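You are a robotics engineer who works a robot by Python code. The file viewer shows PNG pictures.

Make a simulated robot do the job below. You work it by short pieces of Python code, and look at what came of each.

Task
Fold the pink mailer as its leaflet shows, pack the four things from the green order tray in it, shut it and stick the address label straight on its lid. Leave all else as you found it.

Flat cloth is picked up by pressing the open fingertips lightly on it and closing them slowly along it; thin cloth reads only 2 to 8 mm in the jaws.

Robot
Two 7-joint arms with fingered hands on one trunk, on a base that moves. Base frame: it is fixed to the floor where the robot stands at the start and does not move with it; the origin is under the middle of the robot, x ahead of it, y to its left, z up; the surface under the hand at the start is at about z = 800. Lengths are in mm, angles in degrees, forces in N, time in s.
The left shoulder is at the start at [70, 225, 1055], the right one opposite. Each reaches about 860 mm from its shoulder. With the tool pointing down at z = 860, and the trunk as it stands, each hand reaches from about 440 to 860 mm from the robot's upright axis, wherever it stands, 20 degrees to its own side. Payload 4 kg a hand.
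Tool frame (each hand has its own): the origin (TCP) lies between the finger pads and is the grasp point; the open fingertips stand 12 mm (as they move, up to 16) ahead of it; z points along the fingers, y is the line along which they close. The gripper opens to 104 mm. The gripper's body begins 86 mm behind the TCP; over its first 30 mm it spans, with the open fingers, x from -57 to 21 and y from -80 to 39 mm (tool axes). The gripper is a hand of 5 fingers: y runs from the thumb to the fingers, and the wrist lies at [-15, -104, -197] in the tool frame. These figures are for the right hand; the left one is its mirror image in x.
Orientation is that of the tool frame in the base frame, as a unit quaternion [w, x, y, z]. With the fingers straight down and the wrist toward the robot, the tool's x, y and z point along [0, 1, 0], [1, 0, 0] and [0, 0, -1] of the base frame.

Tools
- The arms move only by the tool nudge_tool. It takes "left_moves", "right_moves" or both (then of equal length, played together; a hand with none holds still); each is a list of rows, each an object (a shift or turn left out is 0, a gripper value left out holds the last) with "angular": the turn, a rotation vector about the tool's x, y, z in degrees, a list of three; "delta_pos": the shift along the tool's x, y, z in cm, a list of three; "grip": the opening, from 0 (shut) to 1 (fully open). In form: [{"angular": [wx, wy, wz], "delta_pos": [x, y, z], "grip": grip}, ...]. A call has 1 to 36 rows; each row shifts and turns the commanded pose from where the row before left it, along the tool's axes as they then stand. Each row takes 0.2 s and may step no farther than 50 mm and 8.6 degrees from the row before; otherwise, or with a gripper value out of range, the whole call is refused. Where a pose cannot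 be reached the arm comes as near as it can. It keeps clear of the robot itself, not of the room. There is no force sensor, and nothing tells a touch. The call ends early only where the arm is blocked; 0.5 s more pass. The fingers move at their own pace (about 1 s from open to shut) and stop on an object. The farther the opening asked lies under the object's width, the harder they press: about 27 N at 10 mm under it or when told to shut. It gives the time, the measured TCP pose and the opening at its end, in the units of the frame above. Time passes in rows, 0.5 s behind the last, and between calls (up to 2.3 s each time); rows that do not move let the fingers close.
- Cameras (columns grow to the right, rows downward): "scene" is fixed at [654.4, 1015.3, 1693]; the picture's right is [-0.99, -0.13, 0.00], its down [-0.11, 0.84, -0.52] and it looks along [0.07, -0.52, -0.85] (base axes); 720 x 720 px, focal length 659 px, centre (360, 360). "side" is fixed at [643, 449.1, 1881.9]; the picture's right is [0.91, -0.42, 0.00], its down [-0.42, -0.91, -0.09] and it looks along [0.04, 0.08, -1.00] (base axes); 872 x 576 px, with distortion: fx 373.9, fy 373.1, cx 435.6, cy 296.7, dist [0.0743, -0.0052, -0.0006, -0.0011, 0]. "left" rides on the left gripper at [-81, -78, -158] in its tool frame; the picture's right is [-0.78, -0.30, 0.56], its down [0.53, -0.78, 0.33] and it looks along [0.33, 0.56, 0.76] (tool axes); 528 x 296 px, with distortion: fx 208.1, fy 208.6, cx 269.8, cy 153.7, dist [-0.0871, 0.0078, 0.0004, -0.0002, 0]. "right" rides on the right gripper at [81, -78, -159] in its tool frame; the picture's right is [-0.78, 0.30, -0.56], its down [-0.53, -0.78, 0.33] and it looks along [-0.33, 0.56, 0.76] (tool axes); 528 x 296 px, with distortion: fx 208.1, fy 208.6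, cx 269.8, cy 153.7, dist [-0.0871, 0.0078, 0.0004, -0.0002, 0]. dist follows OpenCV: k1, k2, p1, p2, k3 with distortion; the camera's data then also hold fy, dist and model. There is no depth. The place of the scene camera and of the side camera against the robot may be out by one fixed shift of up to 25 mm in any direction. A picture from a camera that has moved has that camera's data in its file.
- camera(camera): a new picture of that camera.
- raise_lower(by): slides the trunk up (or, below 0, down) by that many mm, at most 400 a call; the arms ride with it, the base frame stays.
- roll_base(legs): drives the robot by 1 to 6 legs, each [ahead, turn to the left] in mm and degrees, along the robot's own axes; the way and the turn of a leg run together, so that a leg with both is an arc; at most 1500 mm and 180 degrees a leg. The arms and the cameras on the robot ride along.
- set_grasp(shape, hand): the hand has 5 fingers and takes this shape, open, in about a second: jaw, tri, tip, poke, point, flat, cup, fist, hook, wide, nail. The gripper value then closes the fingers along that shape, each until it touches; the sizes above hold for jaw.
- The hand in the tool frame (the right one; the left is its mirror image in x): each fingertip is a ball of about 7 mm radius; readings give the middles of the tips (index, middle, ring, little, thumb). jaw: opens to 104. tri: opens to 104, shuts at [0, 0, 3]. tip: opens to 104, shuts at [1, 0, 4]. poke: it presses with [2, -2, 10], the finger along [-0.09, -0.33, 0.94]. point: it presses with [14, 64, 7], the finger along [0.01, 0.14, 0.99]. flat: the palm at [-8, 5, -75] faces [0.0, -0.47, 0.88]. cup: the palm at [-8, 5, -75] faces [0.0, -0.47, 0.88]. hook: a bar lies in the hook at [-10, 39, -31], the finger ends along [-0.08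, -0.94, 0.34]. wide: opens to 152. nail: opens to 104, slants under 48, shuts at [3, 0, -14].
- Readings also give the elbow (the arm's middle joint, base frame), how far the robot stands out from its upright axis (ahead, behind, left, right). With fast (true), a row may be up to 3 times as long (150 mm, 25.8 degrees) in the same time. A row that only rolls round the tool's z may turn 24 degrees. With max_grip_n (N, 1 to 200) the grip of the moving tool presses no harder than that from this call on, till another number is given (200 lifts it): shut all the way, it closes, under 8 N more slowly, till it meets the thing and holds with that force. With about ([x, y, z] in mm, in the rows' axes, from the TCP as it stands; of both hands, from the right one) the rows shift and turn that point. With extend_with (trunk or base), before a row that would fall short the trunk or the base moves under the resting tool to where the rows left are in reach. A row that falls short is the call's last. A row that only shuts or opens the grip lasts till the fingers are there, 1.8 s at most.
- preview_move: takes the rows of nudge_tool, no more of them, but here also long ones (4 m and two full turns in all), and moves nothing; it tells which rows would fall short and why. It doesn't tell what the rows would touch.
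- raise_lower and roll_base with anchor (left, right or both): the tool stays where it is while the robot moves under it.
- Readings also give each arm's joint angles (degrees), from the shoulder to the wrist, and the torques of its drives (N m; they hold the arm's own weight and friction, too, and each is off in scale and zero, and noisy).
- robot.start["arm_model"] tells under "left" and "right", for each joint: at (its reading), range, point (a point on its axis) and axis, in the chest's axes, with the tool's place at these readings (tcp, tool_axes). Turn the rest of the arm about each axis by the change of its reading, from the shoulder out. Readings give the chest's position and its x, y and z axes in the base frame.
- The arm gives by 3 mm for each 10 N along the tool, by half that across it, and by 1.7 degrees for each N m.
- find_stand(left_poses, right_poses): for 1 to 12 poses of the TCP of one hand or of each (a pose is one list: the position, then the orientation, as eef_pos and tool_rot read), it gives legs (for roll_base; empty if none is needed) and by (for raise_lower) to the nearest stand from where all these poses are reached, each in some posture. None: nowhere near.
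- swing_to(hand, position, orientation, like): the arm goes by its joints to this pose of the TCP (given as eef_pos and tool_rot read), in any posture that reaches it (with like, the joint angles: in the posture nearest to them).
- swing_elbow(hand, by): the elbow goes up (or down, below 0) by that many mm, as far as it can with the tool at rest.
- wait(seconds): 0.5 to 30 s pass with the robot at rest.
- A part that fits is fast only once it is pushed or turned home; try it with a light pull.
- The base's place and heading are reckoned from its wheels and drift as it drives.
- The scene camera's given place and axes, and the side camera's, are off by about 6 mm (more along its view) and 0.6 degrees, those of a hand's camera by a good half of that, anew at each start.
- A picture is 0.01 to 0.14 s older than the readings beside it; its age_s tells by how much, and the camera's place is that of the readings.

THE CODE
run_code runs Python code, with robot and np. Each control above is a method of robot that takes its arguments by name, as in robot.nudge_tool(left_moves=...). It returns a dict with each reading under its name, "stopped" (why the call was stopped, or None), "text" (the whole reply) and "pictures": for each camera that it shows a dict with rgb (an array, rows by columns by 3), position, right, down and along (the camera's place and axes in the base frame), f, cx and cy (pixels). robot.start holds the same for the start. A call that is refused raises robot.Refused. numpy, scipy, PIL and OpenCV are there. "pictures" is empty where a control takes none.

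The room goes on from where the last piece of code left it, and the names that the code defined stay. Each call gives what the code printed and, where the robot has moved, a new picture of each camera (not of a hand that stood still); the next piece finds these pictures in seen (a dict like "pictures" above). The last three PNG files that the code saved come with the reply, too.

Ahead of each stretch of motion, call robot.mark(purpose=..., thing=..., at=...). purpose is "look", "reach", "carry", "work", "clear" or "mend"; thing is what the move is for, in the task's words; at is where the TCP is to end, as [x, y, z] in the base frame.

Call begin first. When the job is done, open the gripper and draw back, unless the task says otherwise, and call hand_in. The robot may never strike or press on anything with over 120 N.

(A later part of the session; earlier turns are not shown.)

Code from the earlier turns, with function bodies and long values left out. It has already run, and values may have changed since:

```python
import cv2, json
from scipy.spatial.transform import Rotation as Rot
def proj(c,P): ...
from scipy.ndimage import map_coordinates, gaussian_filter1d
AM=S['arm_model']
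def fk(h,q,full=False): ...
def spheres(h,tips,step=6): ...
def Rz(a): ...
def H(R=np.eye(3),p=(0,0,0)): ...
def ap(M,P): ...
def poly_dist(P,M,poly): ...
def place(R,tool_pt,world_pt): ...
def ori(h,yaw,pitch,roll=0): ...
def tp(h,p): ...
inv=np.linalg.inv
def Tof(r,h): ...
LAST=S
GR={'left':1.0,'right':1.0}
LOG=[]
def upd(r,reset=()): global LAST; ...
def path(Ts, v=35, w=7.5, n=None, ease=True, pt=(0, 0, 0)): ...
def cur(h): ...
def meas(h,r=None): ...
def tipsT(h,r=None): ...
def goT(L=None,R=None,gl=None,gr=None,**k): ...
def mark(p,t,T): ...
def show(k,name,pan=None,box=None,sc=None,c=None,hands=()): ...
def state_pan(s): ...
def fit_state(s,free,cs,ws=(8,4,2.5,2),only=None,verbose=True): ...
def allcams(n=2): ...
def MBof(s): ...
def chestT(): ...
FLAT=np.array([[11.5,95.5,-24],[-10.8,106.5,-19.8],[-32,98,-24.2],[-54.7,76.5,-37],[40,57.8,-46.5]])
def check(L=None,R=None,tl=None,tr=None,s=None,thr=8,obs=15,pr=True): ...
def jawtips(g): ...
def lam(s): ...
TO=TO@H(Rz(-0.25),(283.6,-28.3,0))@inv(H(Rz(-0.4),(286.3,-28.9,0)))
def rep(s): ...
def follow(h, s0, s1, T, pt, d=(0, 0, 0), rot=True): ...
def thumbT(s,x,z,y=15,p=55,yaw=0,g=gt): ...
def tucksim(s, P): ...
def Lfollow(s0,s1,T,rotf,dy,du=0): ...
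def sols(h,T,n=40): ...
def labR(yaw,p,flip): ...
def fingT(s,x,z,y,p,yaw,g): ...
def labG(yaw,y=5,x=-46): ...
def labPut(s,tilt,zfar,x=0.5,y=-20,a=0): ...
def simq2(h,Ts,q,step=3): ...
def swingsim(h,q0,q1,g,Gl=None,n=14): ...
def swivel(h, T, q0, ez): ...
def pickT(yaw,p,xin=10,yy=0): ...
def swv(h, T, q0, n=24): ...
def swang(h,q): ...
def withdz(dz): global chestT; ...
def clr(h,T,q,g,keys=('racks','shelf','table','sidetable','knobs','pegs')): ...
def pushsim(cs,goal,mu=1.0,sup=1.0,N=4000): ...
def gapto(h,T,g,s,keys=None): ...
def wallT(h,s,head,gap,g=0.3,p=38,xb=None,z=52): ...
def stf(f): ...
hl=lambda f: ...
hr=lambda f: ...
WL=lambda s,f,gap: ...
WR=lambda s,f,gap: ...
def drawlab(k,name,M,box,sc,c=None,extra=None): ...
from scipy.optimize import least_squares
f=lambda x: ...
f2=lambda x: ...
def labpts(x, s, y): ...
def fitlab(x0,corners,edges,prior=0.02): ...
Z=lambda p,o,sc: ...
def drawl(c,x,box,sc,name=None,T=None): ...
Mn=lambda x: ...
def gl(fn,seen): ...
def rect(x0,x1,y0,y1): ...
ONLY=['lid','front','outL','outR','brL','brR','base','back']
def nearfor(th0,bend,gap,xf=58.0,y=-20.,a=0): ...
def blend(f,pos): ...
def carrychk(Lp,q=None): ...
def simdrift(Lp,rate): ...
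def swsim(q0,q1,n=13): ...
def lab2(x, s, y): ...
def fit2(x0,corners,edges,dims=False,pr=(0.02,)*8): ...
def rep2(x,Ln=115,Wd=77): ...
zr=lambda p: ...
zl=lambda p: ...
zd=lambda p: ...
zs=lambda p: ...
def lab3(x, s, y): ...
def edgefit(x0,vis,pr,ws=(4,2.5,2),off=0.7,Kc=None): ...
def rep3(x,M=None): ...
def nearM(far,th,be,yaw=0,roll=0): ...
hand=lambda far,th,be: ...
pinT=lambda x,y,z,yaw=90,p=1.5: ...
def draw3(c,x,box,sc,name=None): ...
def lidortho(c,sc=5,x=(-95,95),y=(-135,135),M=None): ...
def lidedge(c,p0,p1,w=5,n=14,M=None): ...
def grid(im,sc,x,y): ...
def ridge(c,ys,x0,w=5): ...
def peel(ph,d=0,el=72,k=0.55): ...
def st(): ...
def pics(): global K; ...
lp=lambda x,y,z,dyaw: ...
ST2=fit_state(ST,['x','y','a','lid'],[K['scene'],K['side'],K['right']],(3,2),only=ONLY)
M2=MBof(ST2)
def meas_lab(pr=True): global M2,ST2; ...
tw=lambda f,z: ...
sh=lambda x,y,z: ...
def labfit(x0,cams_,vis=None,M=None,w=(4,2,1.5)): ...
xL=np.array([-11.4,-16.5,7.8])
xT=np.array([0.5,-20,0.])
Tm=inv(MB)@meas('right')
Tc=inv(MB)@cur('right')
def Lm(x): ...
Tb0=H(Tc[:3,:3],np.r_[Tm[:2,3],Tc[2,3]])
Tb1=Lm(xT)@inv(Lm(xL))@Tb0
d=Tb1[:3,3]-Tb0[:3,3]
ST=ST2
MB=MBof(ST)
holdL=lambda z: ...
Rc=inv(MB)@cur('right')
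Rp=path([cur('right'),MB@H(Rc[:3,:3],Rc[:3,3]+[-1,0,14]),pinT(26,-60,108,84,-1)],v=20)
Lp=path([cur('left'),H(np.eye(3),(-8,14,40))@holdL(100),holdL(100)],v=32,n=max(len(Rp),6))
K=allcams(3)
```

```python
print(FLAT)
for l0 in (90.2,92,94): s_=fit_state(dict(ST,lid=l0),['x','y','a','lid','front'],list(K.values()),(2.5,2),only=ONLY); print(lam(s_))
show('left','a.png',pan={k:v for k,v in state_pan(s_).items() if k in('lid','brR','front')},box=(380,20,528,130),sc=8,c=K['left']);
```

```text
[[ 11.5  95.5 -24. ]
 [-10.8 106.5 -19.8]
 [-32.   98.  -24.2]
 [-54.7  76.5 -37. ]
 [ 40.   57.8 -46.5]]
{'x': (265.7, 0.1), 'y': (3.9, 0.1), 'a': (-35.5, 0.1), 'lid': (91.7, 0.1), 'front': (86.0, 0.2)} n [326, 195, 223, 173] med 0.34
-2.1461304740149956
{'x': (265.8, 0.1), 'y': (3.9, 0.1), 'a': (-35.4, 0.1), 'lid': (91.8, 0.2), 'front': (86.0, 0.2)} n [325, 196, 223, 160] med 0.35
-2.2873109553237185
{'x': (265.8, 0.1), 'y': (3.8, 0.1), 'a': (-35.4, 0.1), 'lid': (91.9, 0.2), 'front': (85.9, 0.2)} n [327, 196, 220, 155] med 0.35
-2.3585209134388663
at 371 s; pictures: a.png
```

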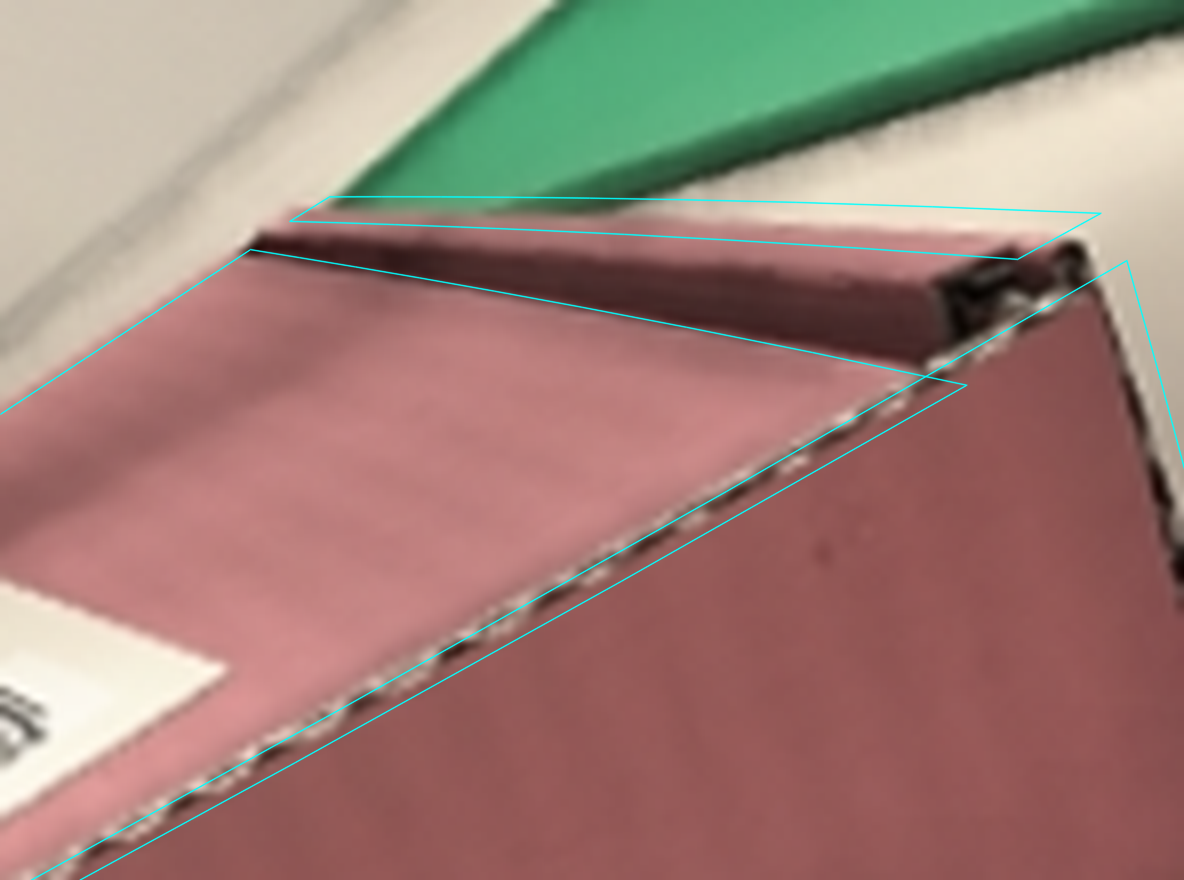

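```python
ST=dict(s_,lid=91.7); MB=MBof(ST)
r=upd(robot.set_grasp(shape='flat',hand='right')); FT=np.array(LAST['right_fingertips']); print(FT)
padT=lambda x,y,z,yaw,p=15,roll=0:MB@place(ori('right',yaw,p,roll),FT[1],(x,y,z))
xL=np.mean([labfit((-11.5,-16.5,7.8),[k]) for k in ('scene','right')],0); print(xL)
PD=padT(18,2,84,92,15,-2); print(ap(inv(MB)@PD,FT).round(1), ap(inv(MB),tipsT('right')).round())
sp,tag=spheres('right',FT,4); P=ap(PD,sp[:,:3])
for k in ('lid','brR'): d=poly_dist(P,*state_pan(ST)[k])-sp[:,3]; print(k,[(t,round(d[tag==t].min())) for t in np.unique(tag) if d[tag==t].min()<15])
Rp=path([cur('right'),padT(19,3,104,91,13,-1.5),padT(18,2,90,92,15,-2)],v=16,w=5)
check([holdL(76)],Rp+[PD],tl=jawtips(0.6),tr=FT,s=None,obs=20); print([ap(inv(MB)@T,FT)[:,2].min().round() for T in Rp])
```

```text
[[ 12.3  96.3 -23.9]
 [ -9.9 105.5 -18.7]
 [-31.5  96.9 -22.9]
 [-54.   75.9 -37.3]
 [ 53.2  49.1 -46. ]]
['scene'] label [-13.36 -17.13   7.61] n 54 med 0.36
['right'] label [-13.5  -15.25   8.2 ] n 60 med 0.2
[-13.42913531 -16.18931548   7.90598547]
[[ -4.   -8.8  85.9]
 [ 18.    2.   84. ]
 [ 39.8  -6.8  86.6]
 [ 62.6 -30.3  95.8]
 [-43.8 -61.2  93.6]] [[ 22.  39. 132.]
 [ 45.  46. 126.]
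 [ 65.  35. 131.]
 [ 86.  12. 145.]
 [-24.  -3. 155.]]
lid [(np.str_('I2'), 9), (np.str_('I3'), 3), (np.str_('L3'), 11), (np.str_('M2'), 8), (np.str_('M3'), 1), (np.str_('R2'), 10), (np.str_('R3'), 2), (np.str_('T3'), 12)]
brR []
end q {'left': [15, 52, -58, 109, 125, 25, -78], 'right': [61, 43, -98, 104, 32, -20, 33]}
[np.float64(124.0), np.float64(120.0), np.float64(116.0), np.float64(110.0), np.float64(104.0), np.float64(94.0), np.float64(90.0)]
at 372 s; pictures: scene, right, side
```

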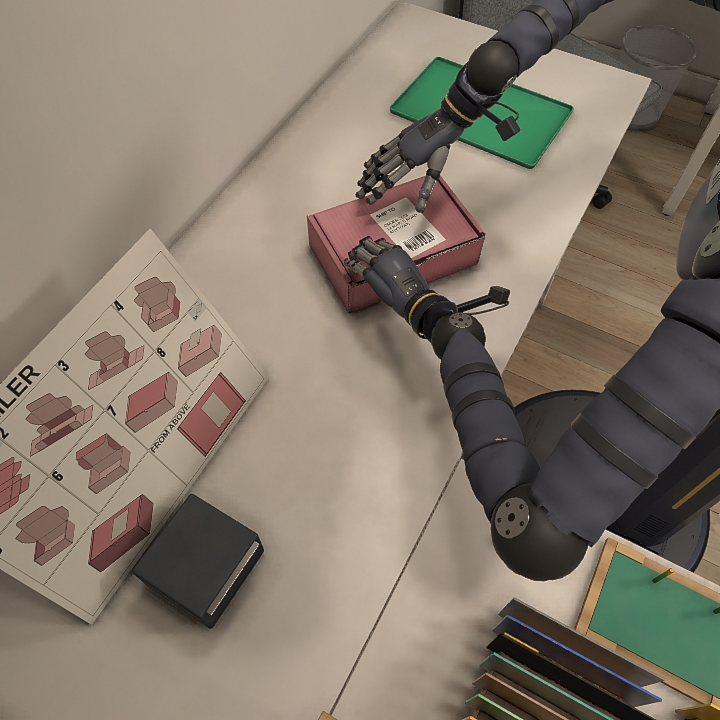

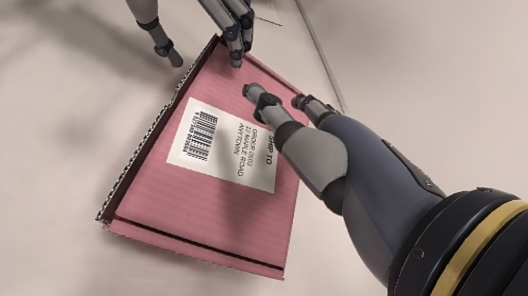

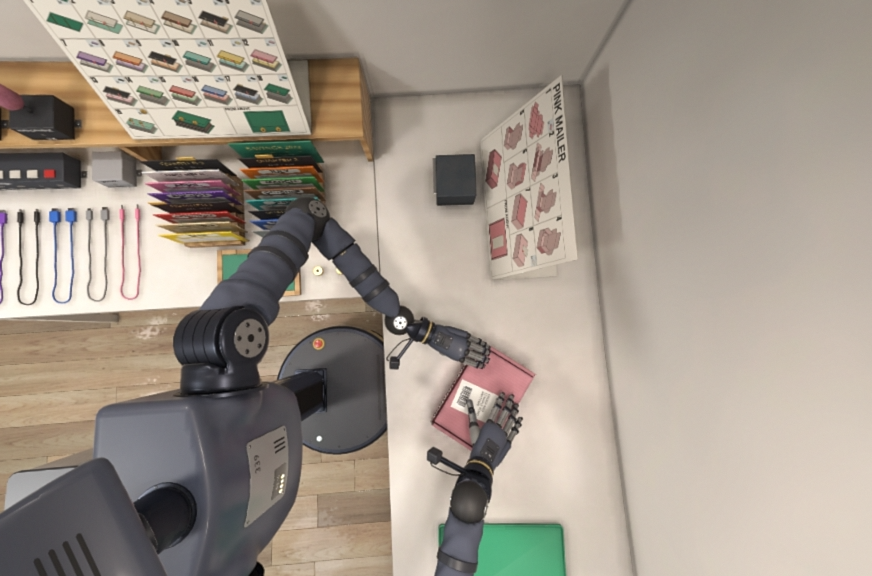

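```python
P1=lambda z:padT(15,2,z,92,14,-1)
Rp=path([cur('right'),padT(17,3,104,91,12.5,-1),P1(90)],v=16,w=5)+[P1(86),P1(82),P1(78.5),P1(78)]
Lp=[holdL(z) for z in (98,94,90,86,83,80,78,76,75,74.5,74.5)]
r0=LAST; mark('mend','address label',Rp[-1]); r=goT(Lp,Rp); r1=LAST
print(ap(inv(MB),tipsT('right')).round(1),np.array(LAST['right_fingertips'])-FT,LAST['right_joint torques'],r0['right_joint torques'],'L',ap(inv(MB),tipsT('left'))[:3].round(1),LAST['left_joint torques'],r0['left_joint torques'])
Tb0=inv(MB)@cur('right'); D=Lm(xT)@inv(Lm(xL)); Tb1=D@Tb0; Tb1[2,3]+=0.5
Rp=path([cur('right'),MB@Tb1],n=9,pt=FT[1]); mark('mend','address label',Rp[-1]); r=goT(None,Rp)
print(ap(inv(MB),tipsT('right')).round(1),LAST['right_joint torques'])
K=allcams(3); meas_lab(); show('left','c.png',box=(250,20,528,200),sc=4,c=K['left'])
for k in ('scene','side','right'): labfit((xL+xT)/2,[k],M=M2,w=(8,5,3,2))
```

```text
[[ -8.7  -9.9  84.9]
 [ 14.    2.8  83.5]
 [ 35.3  -6.1  84.1]
 [ 58.5 -29.9  92.2]
 [-37.8 -54.6  94.8]] [[ -0.8  -0.6  -1.7]
 [ -1.6   1.3  -2. ]
 [ -1.    0.6  -0.4]
 [ -1.1  -0.2   0.4]
 [-11.3   7.1  -0.9]] [12.5, 2.67, 6.25, 2.26, -0.29, 0.61, 0.25] [16.75, 0.02, 8.02, 0.91, -0.39, 0.96, 0.26] L [[-50.3  72.   81.3]
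 [-51.5  88.4  82.5]
 [-58.  105.   85.3]] [6.38, 8.27, 1.63, 2.18, 0.19, -0.11, -0.24] [12.06, 8.01, 6.78, 5.57, -0.84, 0.23, -0.11]
[[  4.4 -14.3  86.1]
 [ 26.5  -5.3  83.3]
 [ 48.4 -16.5  85.2]
 [ 68.3 -43.1  93.3]
 [-30.5 -54.6  96. ]] [11.32, 4.19, 5.62, 1.32, -0.33, -0.11, 0.35]
{'x': (265.9, 0.2), 'y': (4.3, 0.2), 'a': (-35.7, 0.1), 'lid': (91.7, 0.3)} n [285, 230, 220] med 0.49
lam -2.21
['scene'] label [-13.04 -18.09   7.77] n 41 med 0.21
['side'] label [-12.17 -18.31   7.92] n 42 med 0.19
['right'] label [-14.74 -12.12   9.06] n 33 med 0.29
at 377 s; pictures: scene, right, left, side, a.png, b.png, c.png
```

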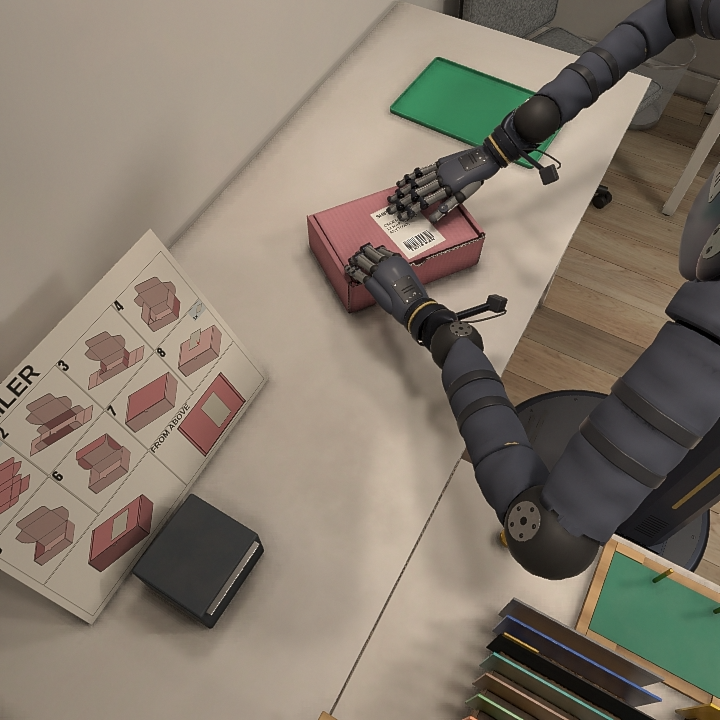

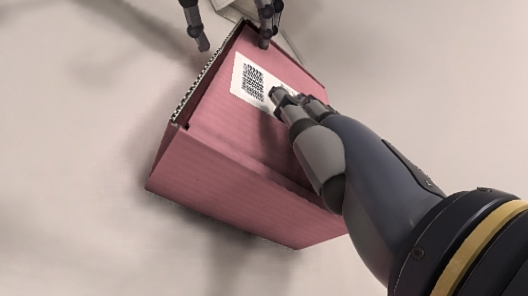

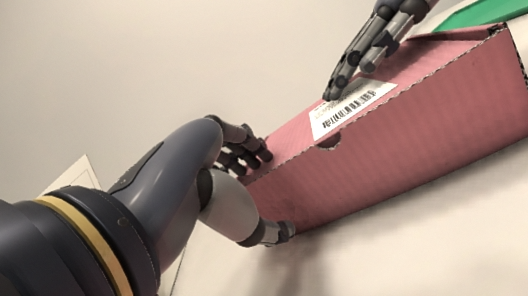

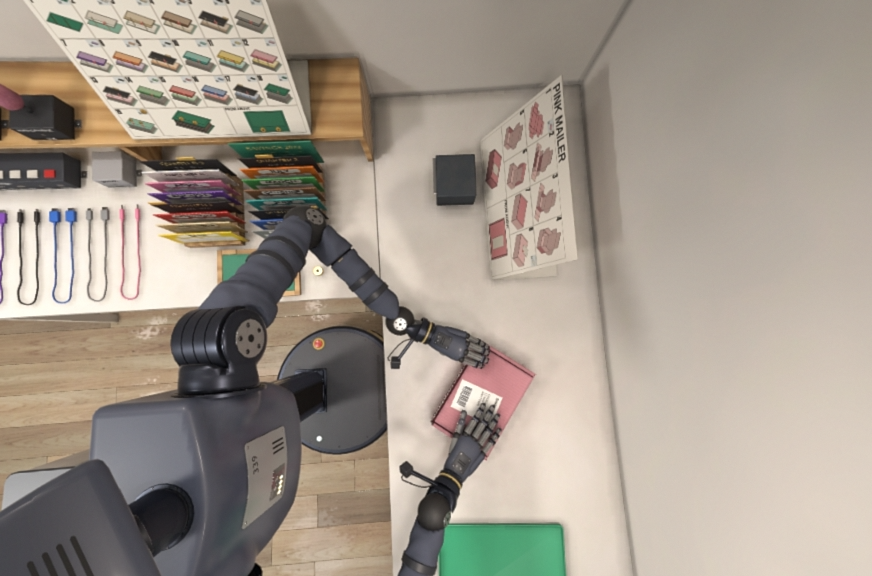

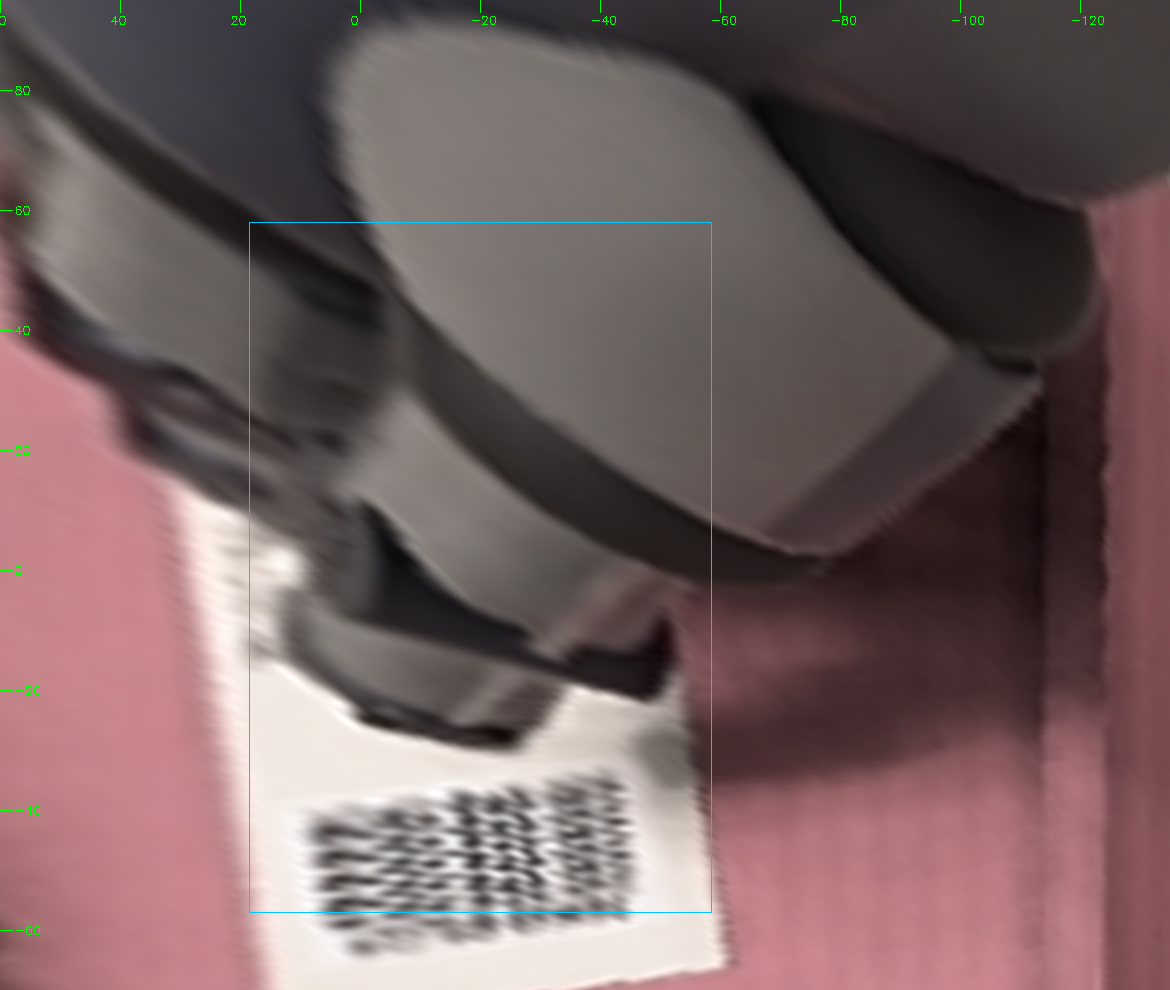

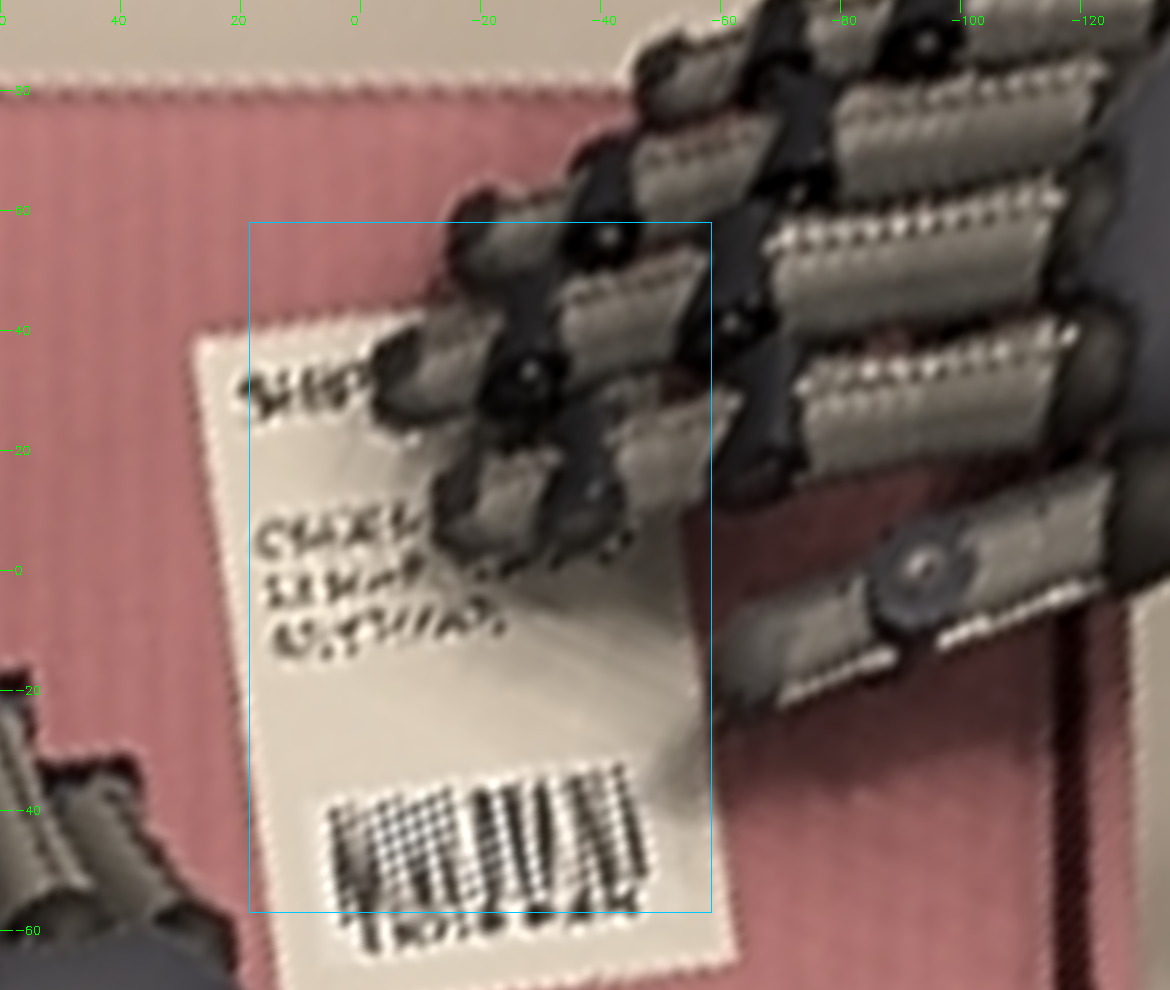

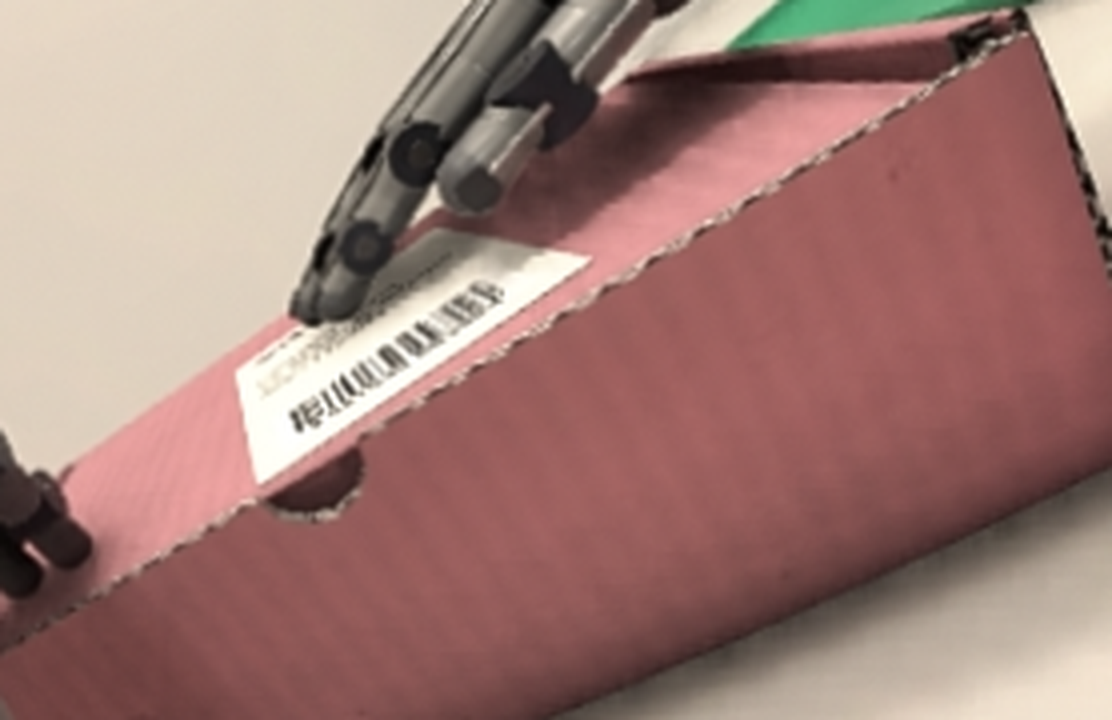

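```python
print(len(LOG))
def feats(h,q,dq):
    m=AM[h]; R=np.eye(3); t=np.zeros(3); pts=[];axs=[];Rs=[]
    for i in range(7):
        a=np.array(m['axis'][i]);a=a/np.linalg.norm(a); p=np.array(m['point'][i]); pts.append((R@p+t)/1000);axs.append(R@a)
        Ri=Rot.from_rotvec(a*np.radians(q[i]-m['at'][i])).as_matrix(); t=t+R@(p-Ri@p); R=R@Ri; Rs.append(R)
    g=np.array([0,0,1.]); F=[]
    for j in range(7):
        f=[1,np.tanh(dq[j]/0.5)]
        for k in range(j,7): f+=[axs[j]@np.cross(Rs[k][:,i],g) for i in range(3)]
        F.append(f)
    return F,np.array(pts),np.array(axs)
GM={}
for h in ('right','left'):
    Q=[];Tq=[];DQ=[];last=np.zeros(7)
    for i in range(1,len(LOG)):
        q=np.array(LOG[i][0][h+'_joint angles'],float); d=q-np.array(LOG[i-1][0][h+'_joint angles'],float)
        if abs(d).max()>0.5: Q.append(q);Tq.append(LOG[i][0][h+'_joint torques']);DQ.append(d)
    Tq=np.array(Tq); FF=[feats(h,q,d)[0] for q,d in zip(Q,DQ)]; W=[]; sd=[]
    for j in range(7):
        A=np.array([f[j] for f in FF]); sc=[.4,.4,.25,.25,.08,.08,.04][j]
        s=least_squares(lambda w:np.r_[(A@w-Tq[:,j])/sc,0.03*w],np.linalg.lstsq(A,Tq[:,j],rcond=1e-3)[0],loss='cauchy'); W.append(s.x); sd.append(1.48*np.median(abs(A@s.x-Tq[:,j])))
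    GM[h]=(W,np.array(sd)); print(h,len(Q),np.round(sd,2),'fric',[round(w[1],2) for w in W])
def force(h,i,pt):
    r_=LOG[i][0]; q=np.array(r_[h+'_joint angles'],float); d=q-np.array(LOG[i-1][0][h+'_joint angles'],float); F,pts,axs=feats(h,q,d); W,sd=GM[h]
    dt=np.array(r_[h+'_joint torques'])-[np.dot(w,f) for w,f in zip(W,F)]; P,R=fk(h,q); p=(P+R@pt)/1000; J=np.cross(axs,p-pts); w=1/(sd+0.03)
    Fc=np.linalg.lstsq(J*w[:,None],dt*w,rcond=None)[0]; return ((inv(MB)@chestT())[:3,:3]@Fc).round(1),(dt-J@Fc).round(2)
for i in range(-16,0):
    r_=LOG[i][0]; print(r_['time'],r_['right_shape'],'R',*force('right',i,np.array([-10,100,-20.]) if r_['right_shape']=='flat' else np.array([0,0,12.])),'L',force('left',i,np.array([0,0,0.]))[0])
```

```text
130
right 99 [0.59 0.5  0.64 0.5  0.16 0.15 0.05] fric [np.float64(-0.0), np.float64(-0.08), np.float64(0.01), np.float64(0.01), np.float64(-0.01), np.float64(-0.03), np.float64(-0.01)]
left 65 [0.55 0.54 1.03 0.38 0.25 0.13 0.06] fric [np.float64(0.28), np.float64(-0.03), np.float64(0.28), np.float64(0.06), np.float64(-0.0), np.float64(-0.0), np.float64(-0.04)]
341.1 jaw R [-0.3 -2.   2.5] [-0.17 -0.04  0.34 -0.01 -0.01 -0.03 -0.  ] L [0.2 0.3 0. ]
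343.7 jaw R [-0.3 -0.7  1.4] [-0.16 -0.04  0.26  0.3  -0.15 -0.05  0.01] L [-1.2  0.1  1. ]
351.5 jaw R [-0.3 -0.4  0.9] [ 0.01 -0.23  0.2   0.05 -0.07 -0.07  0.  ] L [-1.2 -0.4 -1. ]
353.4 jaw R [ 0.2  0.9 -5.3] [ 0.32 -0.57  0.04 -0.12  0.05 -0.11 -0.07] L [-1.4 -0.9 -0.3]
354.8 jaw R [-0.2 -0.   0.3] [-0.03 -0.27  0.35 -0.08 -0.02 -0.09 -0.01] L [ 1.5 -0.9 -0.3]
357.2 jaw R [-0.9 -0.6 -3.9] [ 0.14 -0.48  0.23 -0.18  0.04 -0.11 -0.04] L [ 1.4  0.4 -0.2]
358.6 jaw R [-0.6 -0.9 -4.1] [ 0.04 -0.39  0.22 -0.    0.01 -0.08 -0.06] L [ 1.9  1.5 -0.2]
359.9 jaw R [ 0.1 -0.3  0.1] [-0.12  0.23  0.08 -0.1   0.09  0.08 -0.02] L [ 1.7  0.8 -0.2]
361.2 jaw R [-0.3  2.1 -7.8] [ 0.11 -0.37  0.14 -0.07  0.04 -0.06 -0.06] L [ 0.1 -0.1  0.7]
365.8 jaw R [ 1.4 -1.1 -5.5] [-0.35  0.21  0.3   0.23  0.01  0.08 -0.08] L [-2.4 -0.2 -0. ]
367.9 jaw R [ 0.9 -1.3 -4. ] [-0.41  0.33  0.09  0.54 -0.18  0.04  0.01] L [-2.8 -0.3  0.3]
370.2 jaw R [-0.2  0.1 -0.1] [-0.2  -0.    0.31  0.   -0.   -0.02 -0.01] L [-1.8  0.1  1.4]
371.1 wide R [-0.   0.2  0.1] [-0.31  0.23  0.21  0.24 -0.08  0.02  0.01] L [-0.8 -0.1  0.4]
372.0 flat R [-0.1  0.6  0.1] [-0.02 -0.07  0.18 -0.    0.08 -0.01  0.03] L [ 0.6 -0.1 -0.1]
374.7 flat R [ 0.3 -2.2  0.8] [ 0.16 -0.11  0.69  0.72 -0.04 -0.26 -0.01] L [  0.5  -0.6 -11. ]
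377.0 flat R [ 1.8 -2.4 -1.1] [ 0.4  -0.31  0.23  0.86  0.02 -0.3   0.01] L [ -7.8  -0.9 -10.4]
at 377 s; pictures: none, as the robot has not moved
```

```python
for r_,c_ in LOG[-4:]:
  for h in ('right','left'):
    Tm=inv(MB)@inv(TO)@Tof(r_,h); Tc=inv(MB)@inv(TO)@c_[h]; D=Tm@inv(Tc)
    print(r_['time'],h,Tc[:3,3].round(1),(Tm[:3,3]-Tc[:3,3]).round(1),np.degrees(Rot.from_matrix(D[:3,:3]).as_rotvec()).round(2),r_[h+'_joint angles'],r_[h+'_joint torques'],r_[h+'_gripper_width'])
print([r_['right_fingertips'] for r_,c_ in LOG[-3:]])
def force6(h,i):
    r_=LOG[i][0]; q=np.array(r_[h+'_joint angles'],float); d=q-np.array(LOG[i-1][0][h+'_joint angles'],float); F,pts,axs=feats(h,q,d); W,sd=GM[h]
    return (np.array(r_[h+'_joint torques'])-[np.dot(w,f) for w,f in zip(W,F)]).round(2)
for i in (-3,-2,-1): print(force6('right',i),force6('left',i))
q=np.array(LAST['right_joint angles'],float); F,pts,axs=feats('right',q,q*0); P,R=fk('right',q); J=np.cross(axs,(P+R@FT[1])/1000-pts)@(inv(MB)@chestT())[:3,:3].T; print(J.round(2))
```

```text
371.1 right [ 24.4 -60.1 108. ] [-0.8  2.   1.4] [ 0.23  0.17 -0.08] [78.2, 33.0, -99.9, 101.9, 58.0, -43.7, 32.0] [16.43, 0.47, 7.98, 1.13, -0.53, 0.93, 0.25] 148.6
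371.1 left [-85.3  73.7  78.1] [ 1.9 -0.4 -1.1] [0.2  0.17 0.38] [18.8, 54.7, -60.8, 113.0, 132.3, 27.0, -82.6] [11.85, 8.45, 6.71, 5.56, -0.84, 0.24, -0.11] 61.3
372.0 right [ 24.4 -60.1 108. ] [-0.8  1.9  1.4] [ 0.13  0.12 -0.08] [78.2, 33.0, -99.9, 101.9, 58.0, -43.7, 32.0] [16.75, 0.02, 8.02, 0.91, -0.39, 0.96, 0.26] 96.2
372.0 left [-85.3  73.7  78.1] [ 1.8 -0.4 -1.1] [0.2  0.17 0.38] [18.8, 54.7, -60.7, 113.0, 132.3, 27.0, -82.6] [12.06, 8.01, 6.78, 5.57, -0.84, 0.23, -0.11] 61.3
374.7 right [  8.8 -96.1  34.2] [-2.1  0.6  1.9] [ 0.72 -0.21  0.18] [60.0, 42.9, -97.7, 103.3, 33.9, -19.9, 30.7] [12.5, 2.67, 6.25, 2.26, -0.29, 0.61, 0.25] 0.2
374.7 left [-84.   73.6  52.6] [ 0.4 -0.3  6.7] [ 0.61 -0.82  0.25] [13.7, 51.1, -56.3, 108.7, 123.8, 24.0, -78.3] [6.38, 8.27, 1.63, 2.18, 0.19, -0.11, -0.24] 64.4
377.0 right [  11.6 -102.2   34.7] [-3.4  1.   2.6] [ 0.66 -0.3   0.38] [51.2, 43.9, -88.2, 107.0, 23.4, -28.5, 38.9] [11.32, 4.19, 5.62, 1.32, -0.33, -0.11, 0.35] 0.2
377.0 left [-84.   73.6  52.6] [1.2 1.4 7.6] [ 0.58 -0.92  0.23] [13.9, 51.0, -56.3, 108.7, 124.0, 24.0, -78.4] [4.62, 10.4, -0.08, 1.83, 0.48, -0.2, -0.29] 62.3
[[[12.3, 96.3, -23.9], [-9.9, 105.5, -18.7], [-31.5, 96.9, -22.9], [-54.0, 75.9, -37.3], [53.2, 49.1, -46.0]], [[11.5, 95.7, -25.6], [-11.5, 106.8, -20.7], [-32.5, 97.5, -23.3], [-55.1, 75.7, -36.9], [41.9, 56.2, -46.9]], [[11.5, 95.7, -25.6], [-9.6, 105.7, -19.6], [-32.5, 97.5, -23.3], [-55.1, 75.7, -36.9], [41.9, 56.2, -46.9]]]
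[ 0.1  -0.29  0.36  0.04  0.05  0.1   0.03] [-0.08 -0.45 -0.05  0.15 -0.04  0.03  0.01]
[ 0.18  0.77  0.62  0.62 -0.04 -0.35 -0.  ] [-5.17  0.01 -4.89 -3.55  0.95 -0.39 -0.08]
[-0.09  1.69 -0.21 -0.54  0.08 -1.05  0.11] [-7.37  2.21 -6.34 -3.96  1.24 -0.47 -0.18]
[[ 0.3   0.21  0.48]
 [ 0.5  -0.39 -0.15]
 [ 0.31  0.2   0.47]
 [-0.5   0.09  0.29]
 [-0.05 -0.03 -0.07]
 [-0.16  0.11  0.19]
 [ 0.06 -0.    0.01]]
at 377 s; pictures: none, as the robot has not moved
```

```python
FT=np.array([[11.5,95.7,-24.5],[-10.5,106,-19.5],[-32.3,97.5,-23.3],[-55,75.7,-37],[42,56,-47]])
P2=lambda z,x=16,y=9,yaw=92:padT(x,y,z,yaw,8,-0.5)
print(ap(inv(MB)@P2(84),FT).round(1))
Tb=inv(MB)@cur('right'); up_=lambda dz:MB@H(Tb[:3,:3],Tb[:3,3]+[-2,1,dz])
Rp=path([cur('right'),up_(12),P2(92)],v=9,w=3.5,pt=FT[1],ease=False)+[P2(z) for z in (86,80,74,68,65)]
Lp=[holdL(74.5)]*(len(Rp)-4)+[holdL(z) for z in (73.5,72.5,71.5,71.5)]
mark('mend','address label',Rp[-1]); r=goT(Lp,Rp)
def stf2():
    for h in ('right','left'):
        Tm=inv(MB)@meas(h); Tc=inv(MB)@cur(h); D=Tm@inv(Tc); print(h,'give',(Tm[:3,3]-Tc[:3,3]).round(1),np.degrees(Rot.from_matrix(D[:3,:3]).as_rotvec()).round(2),'F',*force(h,-1,FT[1] if h=='right' else np.array([5,38,4.])))
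    print(ap(inv(MB),tipsT('right')).round(1))
stf2(); K=allcams(3); meas_lab(); show('left','a.png',box=(250,0,528,200),sc=4,c=K['left']); show('right','c.png',box=(100,0,400,296),sc=3.5,c=K['right'])
for k in ('scene','side'): labfit(xL,[k],M=M2,w=(5,3,2))
```

```text
[[ -5.7  -2.6  87.3]
 [ 16.    9.   84. ]
 [ 38.1   0.8  86.8]
 [ 61.5 -21.9  97.5]
 [-34.8 -46.1 103.8]]
right give [0.1 1.9 9.6] [ 2.84 -0.16  0.22] F [-0.3  3.8 -9.6] [ 1.1  -0.3   0.1   0.55  0.14 -0.29 -0.03]
left give [ 0.9  0.3 10.1] [ 0.9  -1.15  0.27] F [ -8.8  -1.8 -11.9] [-0.73 -0.94 -0.42  0.16  0.04  0.22  0.11]
[[ -6.3  -1.   84.5]
 [ 15.9  11.8  84.8]
 [ 37.7   1.6  84.7]
 [ 61.3 -22.2  91.6]
 [-35.  -46.8  96.5]]
{'x': (265.1, 0.2), 'y': (4.2, 0.1), 'a': (-35.6, 0.1), 'lid': (90.3, 0.2)} n [281, 176, 202] med 0.33
lam -0.73
['scene'] label [-12.45 -17.45   7.64] n 38 med 0.2
['side'] label [-11.58 -17.74   7.88] n 37 med 0.15
at 380 s; pictures: scene, right, side, b.png, a.png, c.png
```

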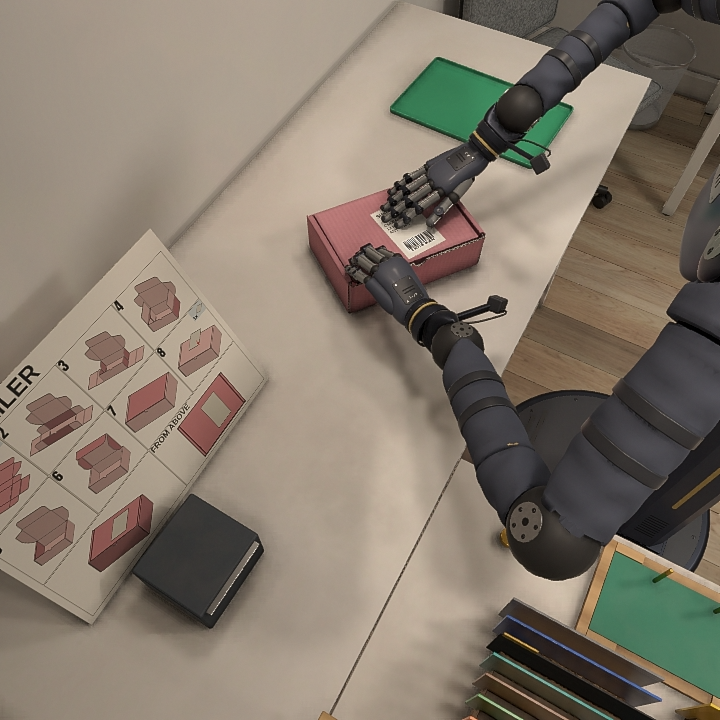

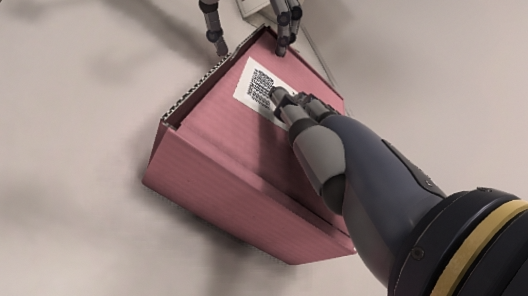

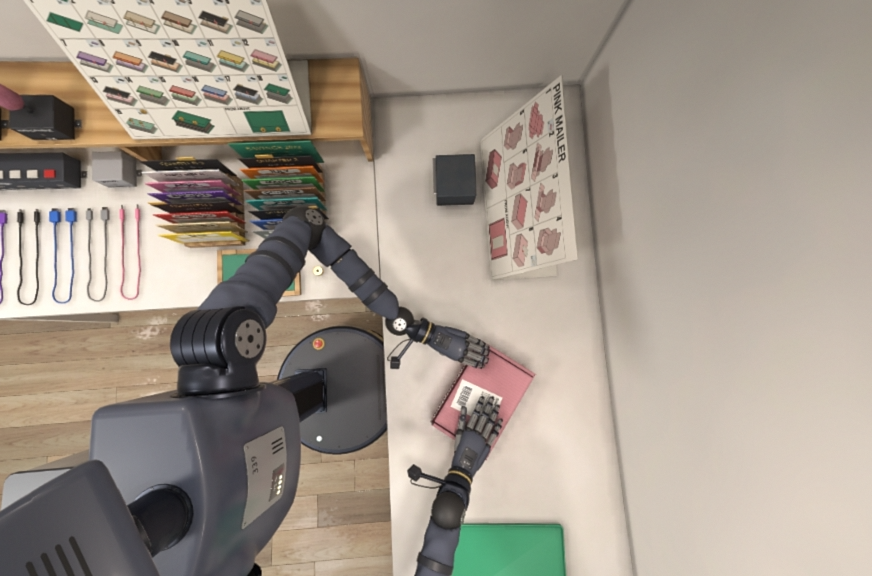

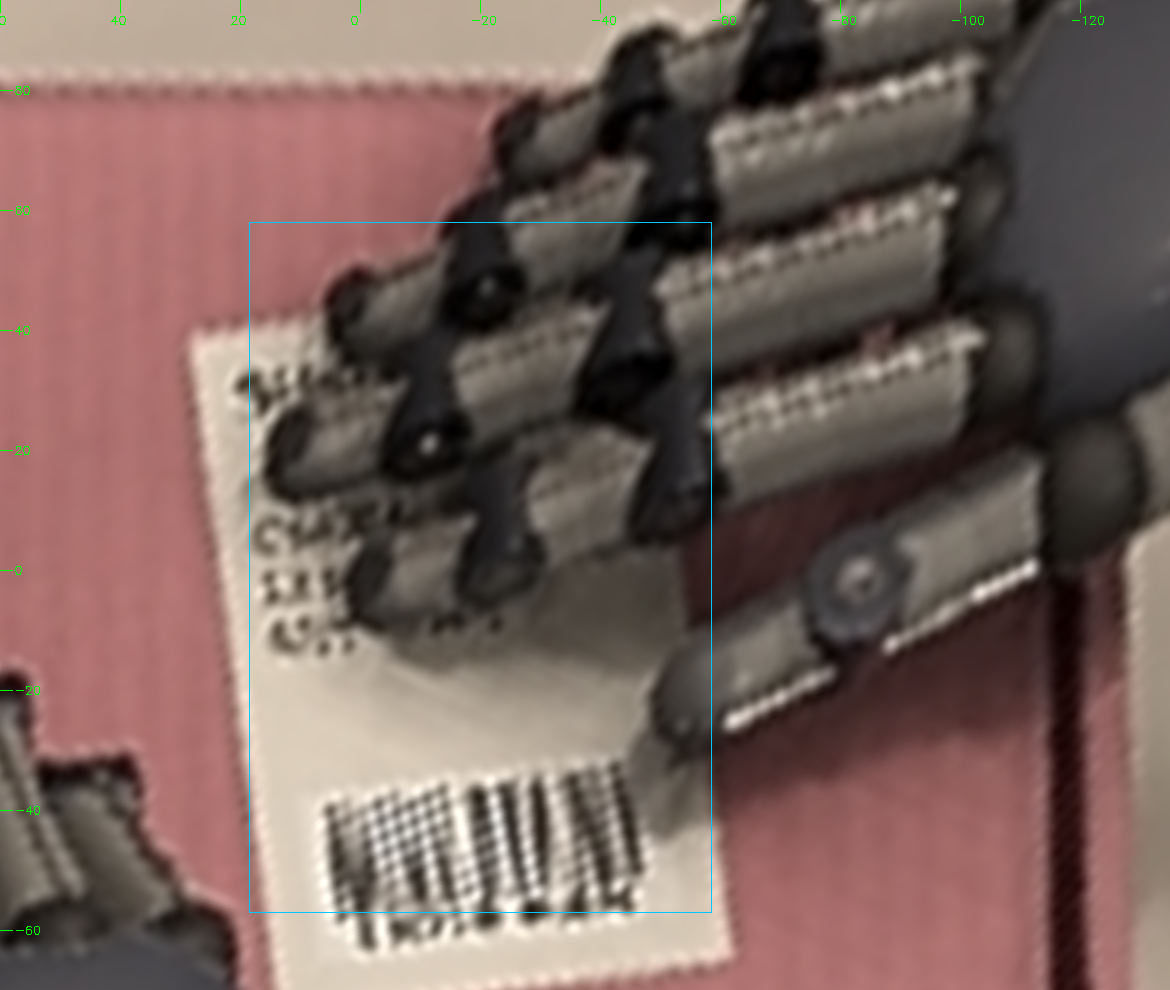

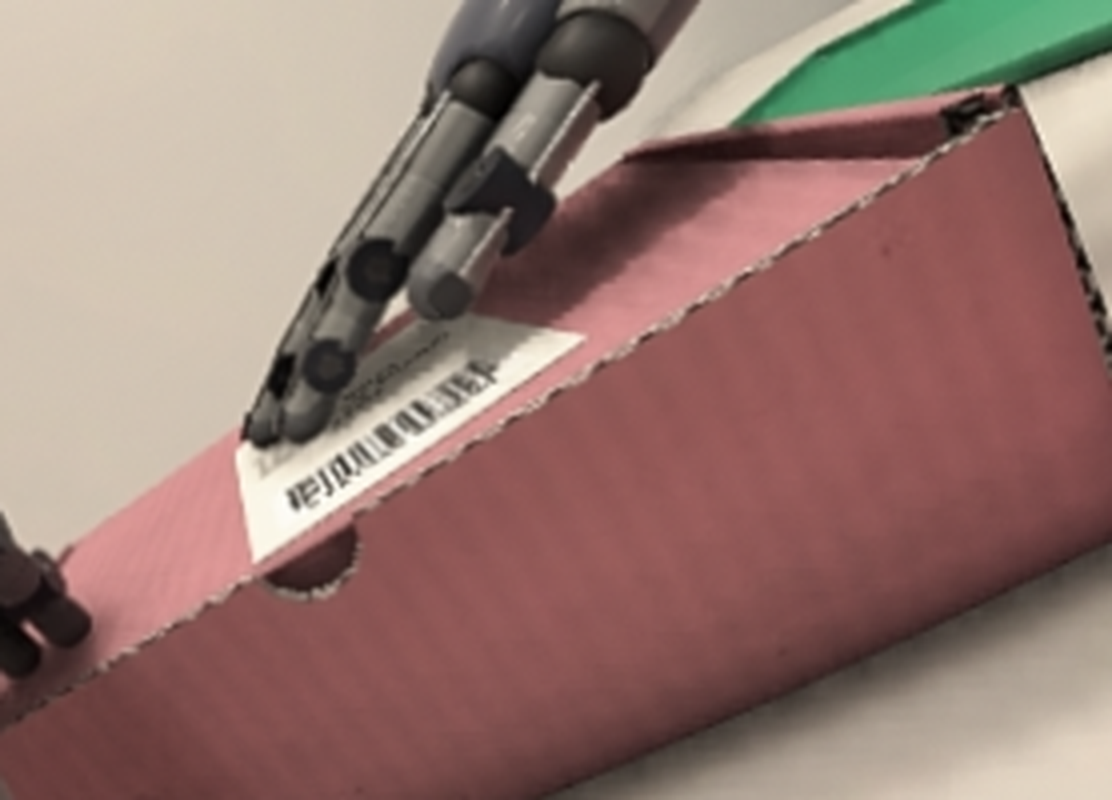

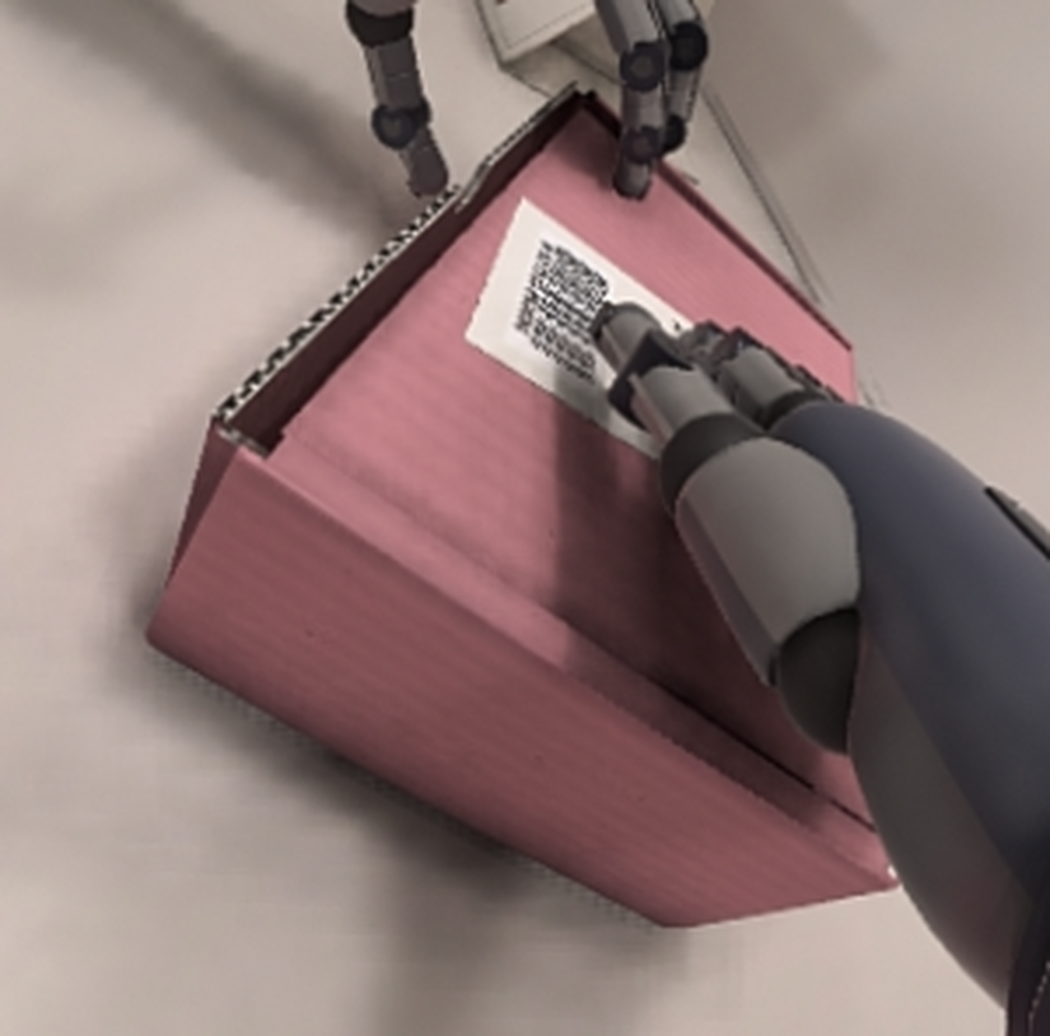

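```python
Tb0=inv(MB)@cur('right')
def drag(f,extra): 
    T_=H(np.eye(3),(-70,-24,0))@H(Rz(-7.8*f))@H(np.eye(3),(70,24,0))@Tb0; T_[1,3]-=extra; return MB@T_
Rp=[drag(f,e) for f,e in ((0.05,1.5),(0.15,3),(0.3,4),(0.45,4.5),(0.6,4.5),(0.75,4.5),(0.85,4.5),(0.9,4.5))]
mark('mend','address label',Rp[-1]); r=goT(None,Rp)
stf2(); K=allcams(3); meas_lab(); show('left','a.png',box=(250,0,528,200),sc=4,c=K['left']); show('right','c.png',box=(100,0,400,296),sc=3.5,c=K['right'])
for k in ('scene','side'): labfit((-12,-20,4),[k],M=M2,w=(8,5,3,2))
```

```text
right give [-0.9  5.2 11.6] [ 2.78 -0.19  0.77] F [ 0.1 -9.2 -9.1] [-0.03 -0.27  0.14  0.62  0.04 -0.13  0.09]
left give [ 1.6  0.6 11. ] [ 0.79 -1.34  0.1 ] F [-10.7  -1.2 -13.2] [-0.78 -1.04 -0.46  0.24  0.12  0.25  0.03]
[[ -5.9 -12.6  83.9]
 [ 18.2  -1.7  82.5]
 [ 38.  -14.1  84.6]
 [ 58.9 -38.9  93.2]
 [-39.5 -52.5  98.7]]
{'x': (265.6, 0.1), 'y': (4.3, 0.1), 'a': (-35.5, 0.1), 'lid': (91.8, 0.3)} n [283, 235, 260] med 0.48
lam -2.24
['scene'] label [-12.86 -17.85   7.63] n 40 med 0.16
['side'] label [-12.1  -18.14   7.6 ] n 40 med 0.15
at 382 s; pictures: scene, right, side, b.png, a.png, c.png
```

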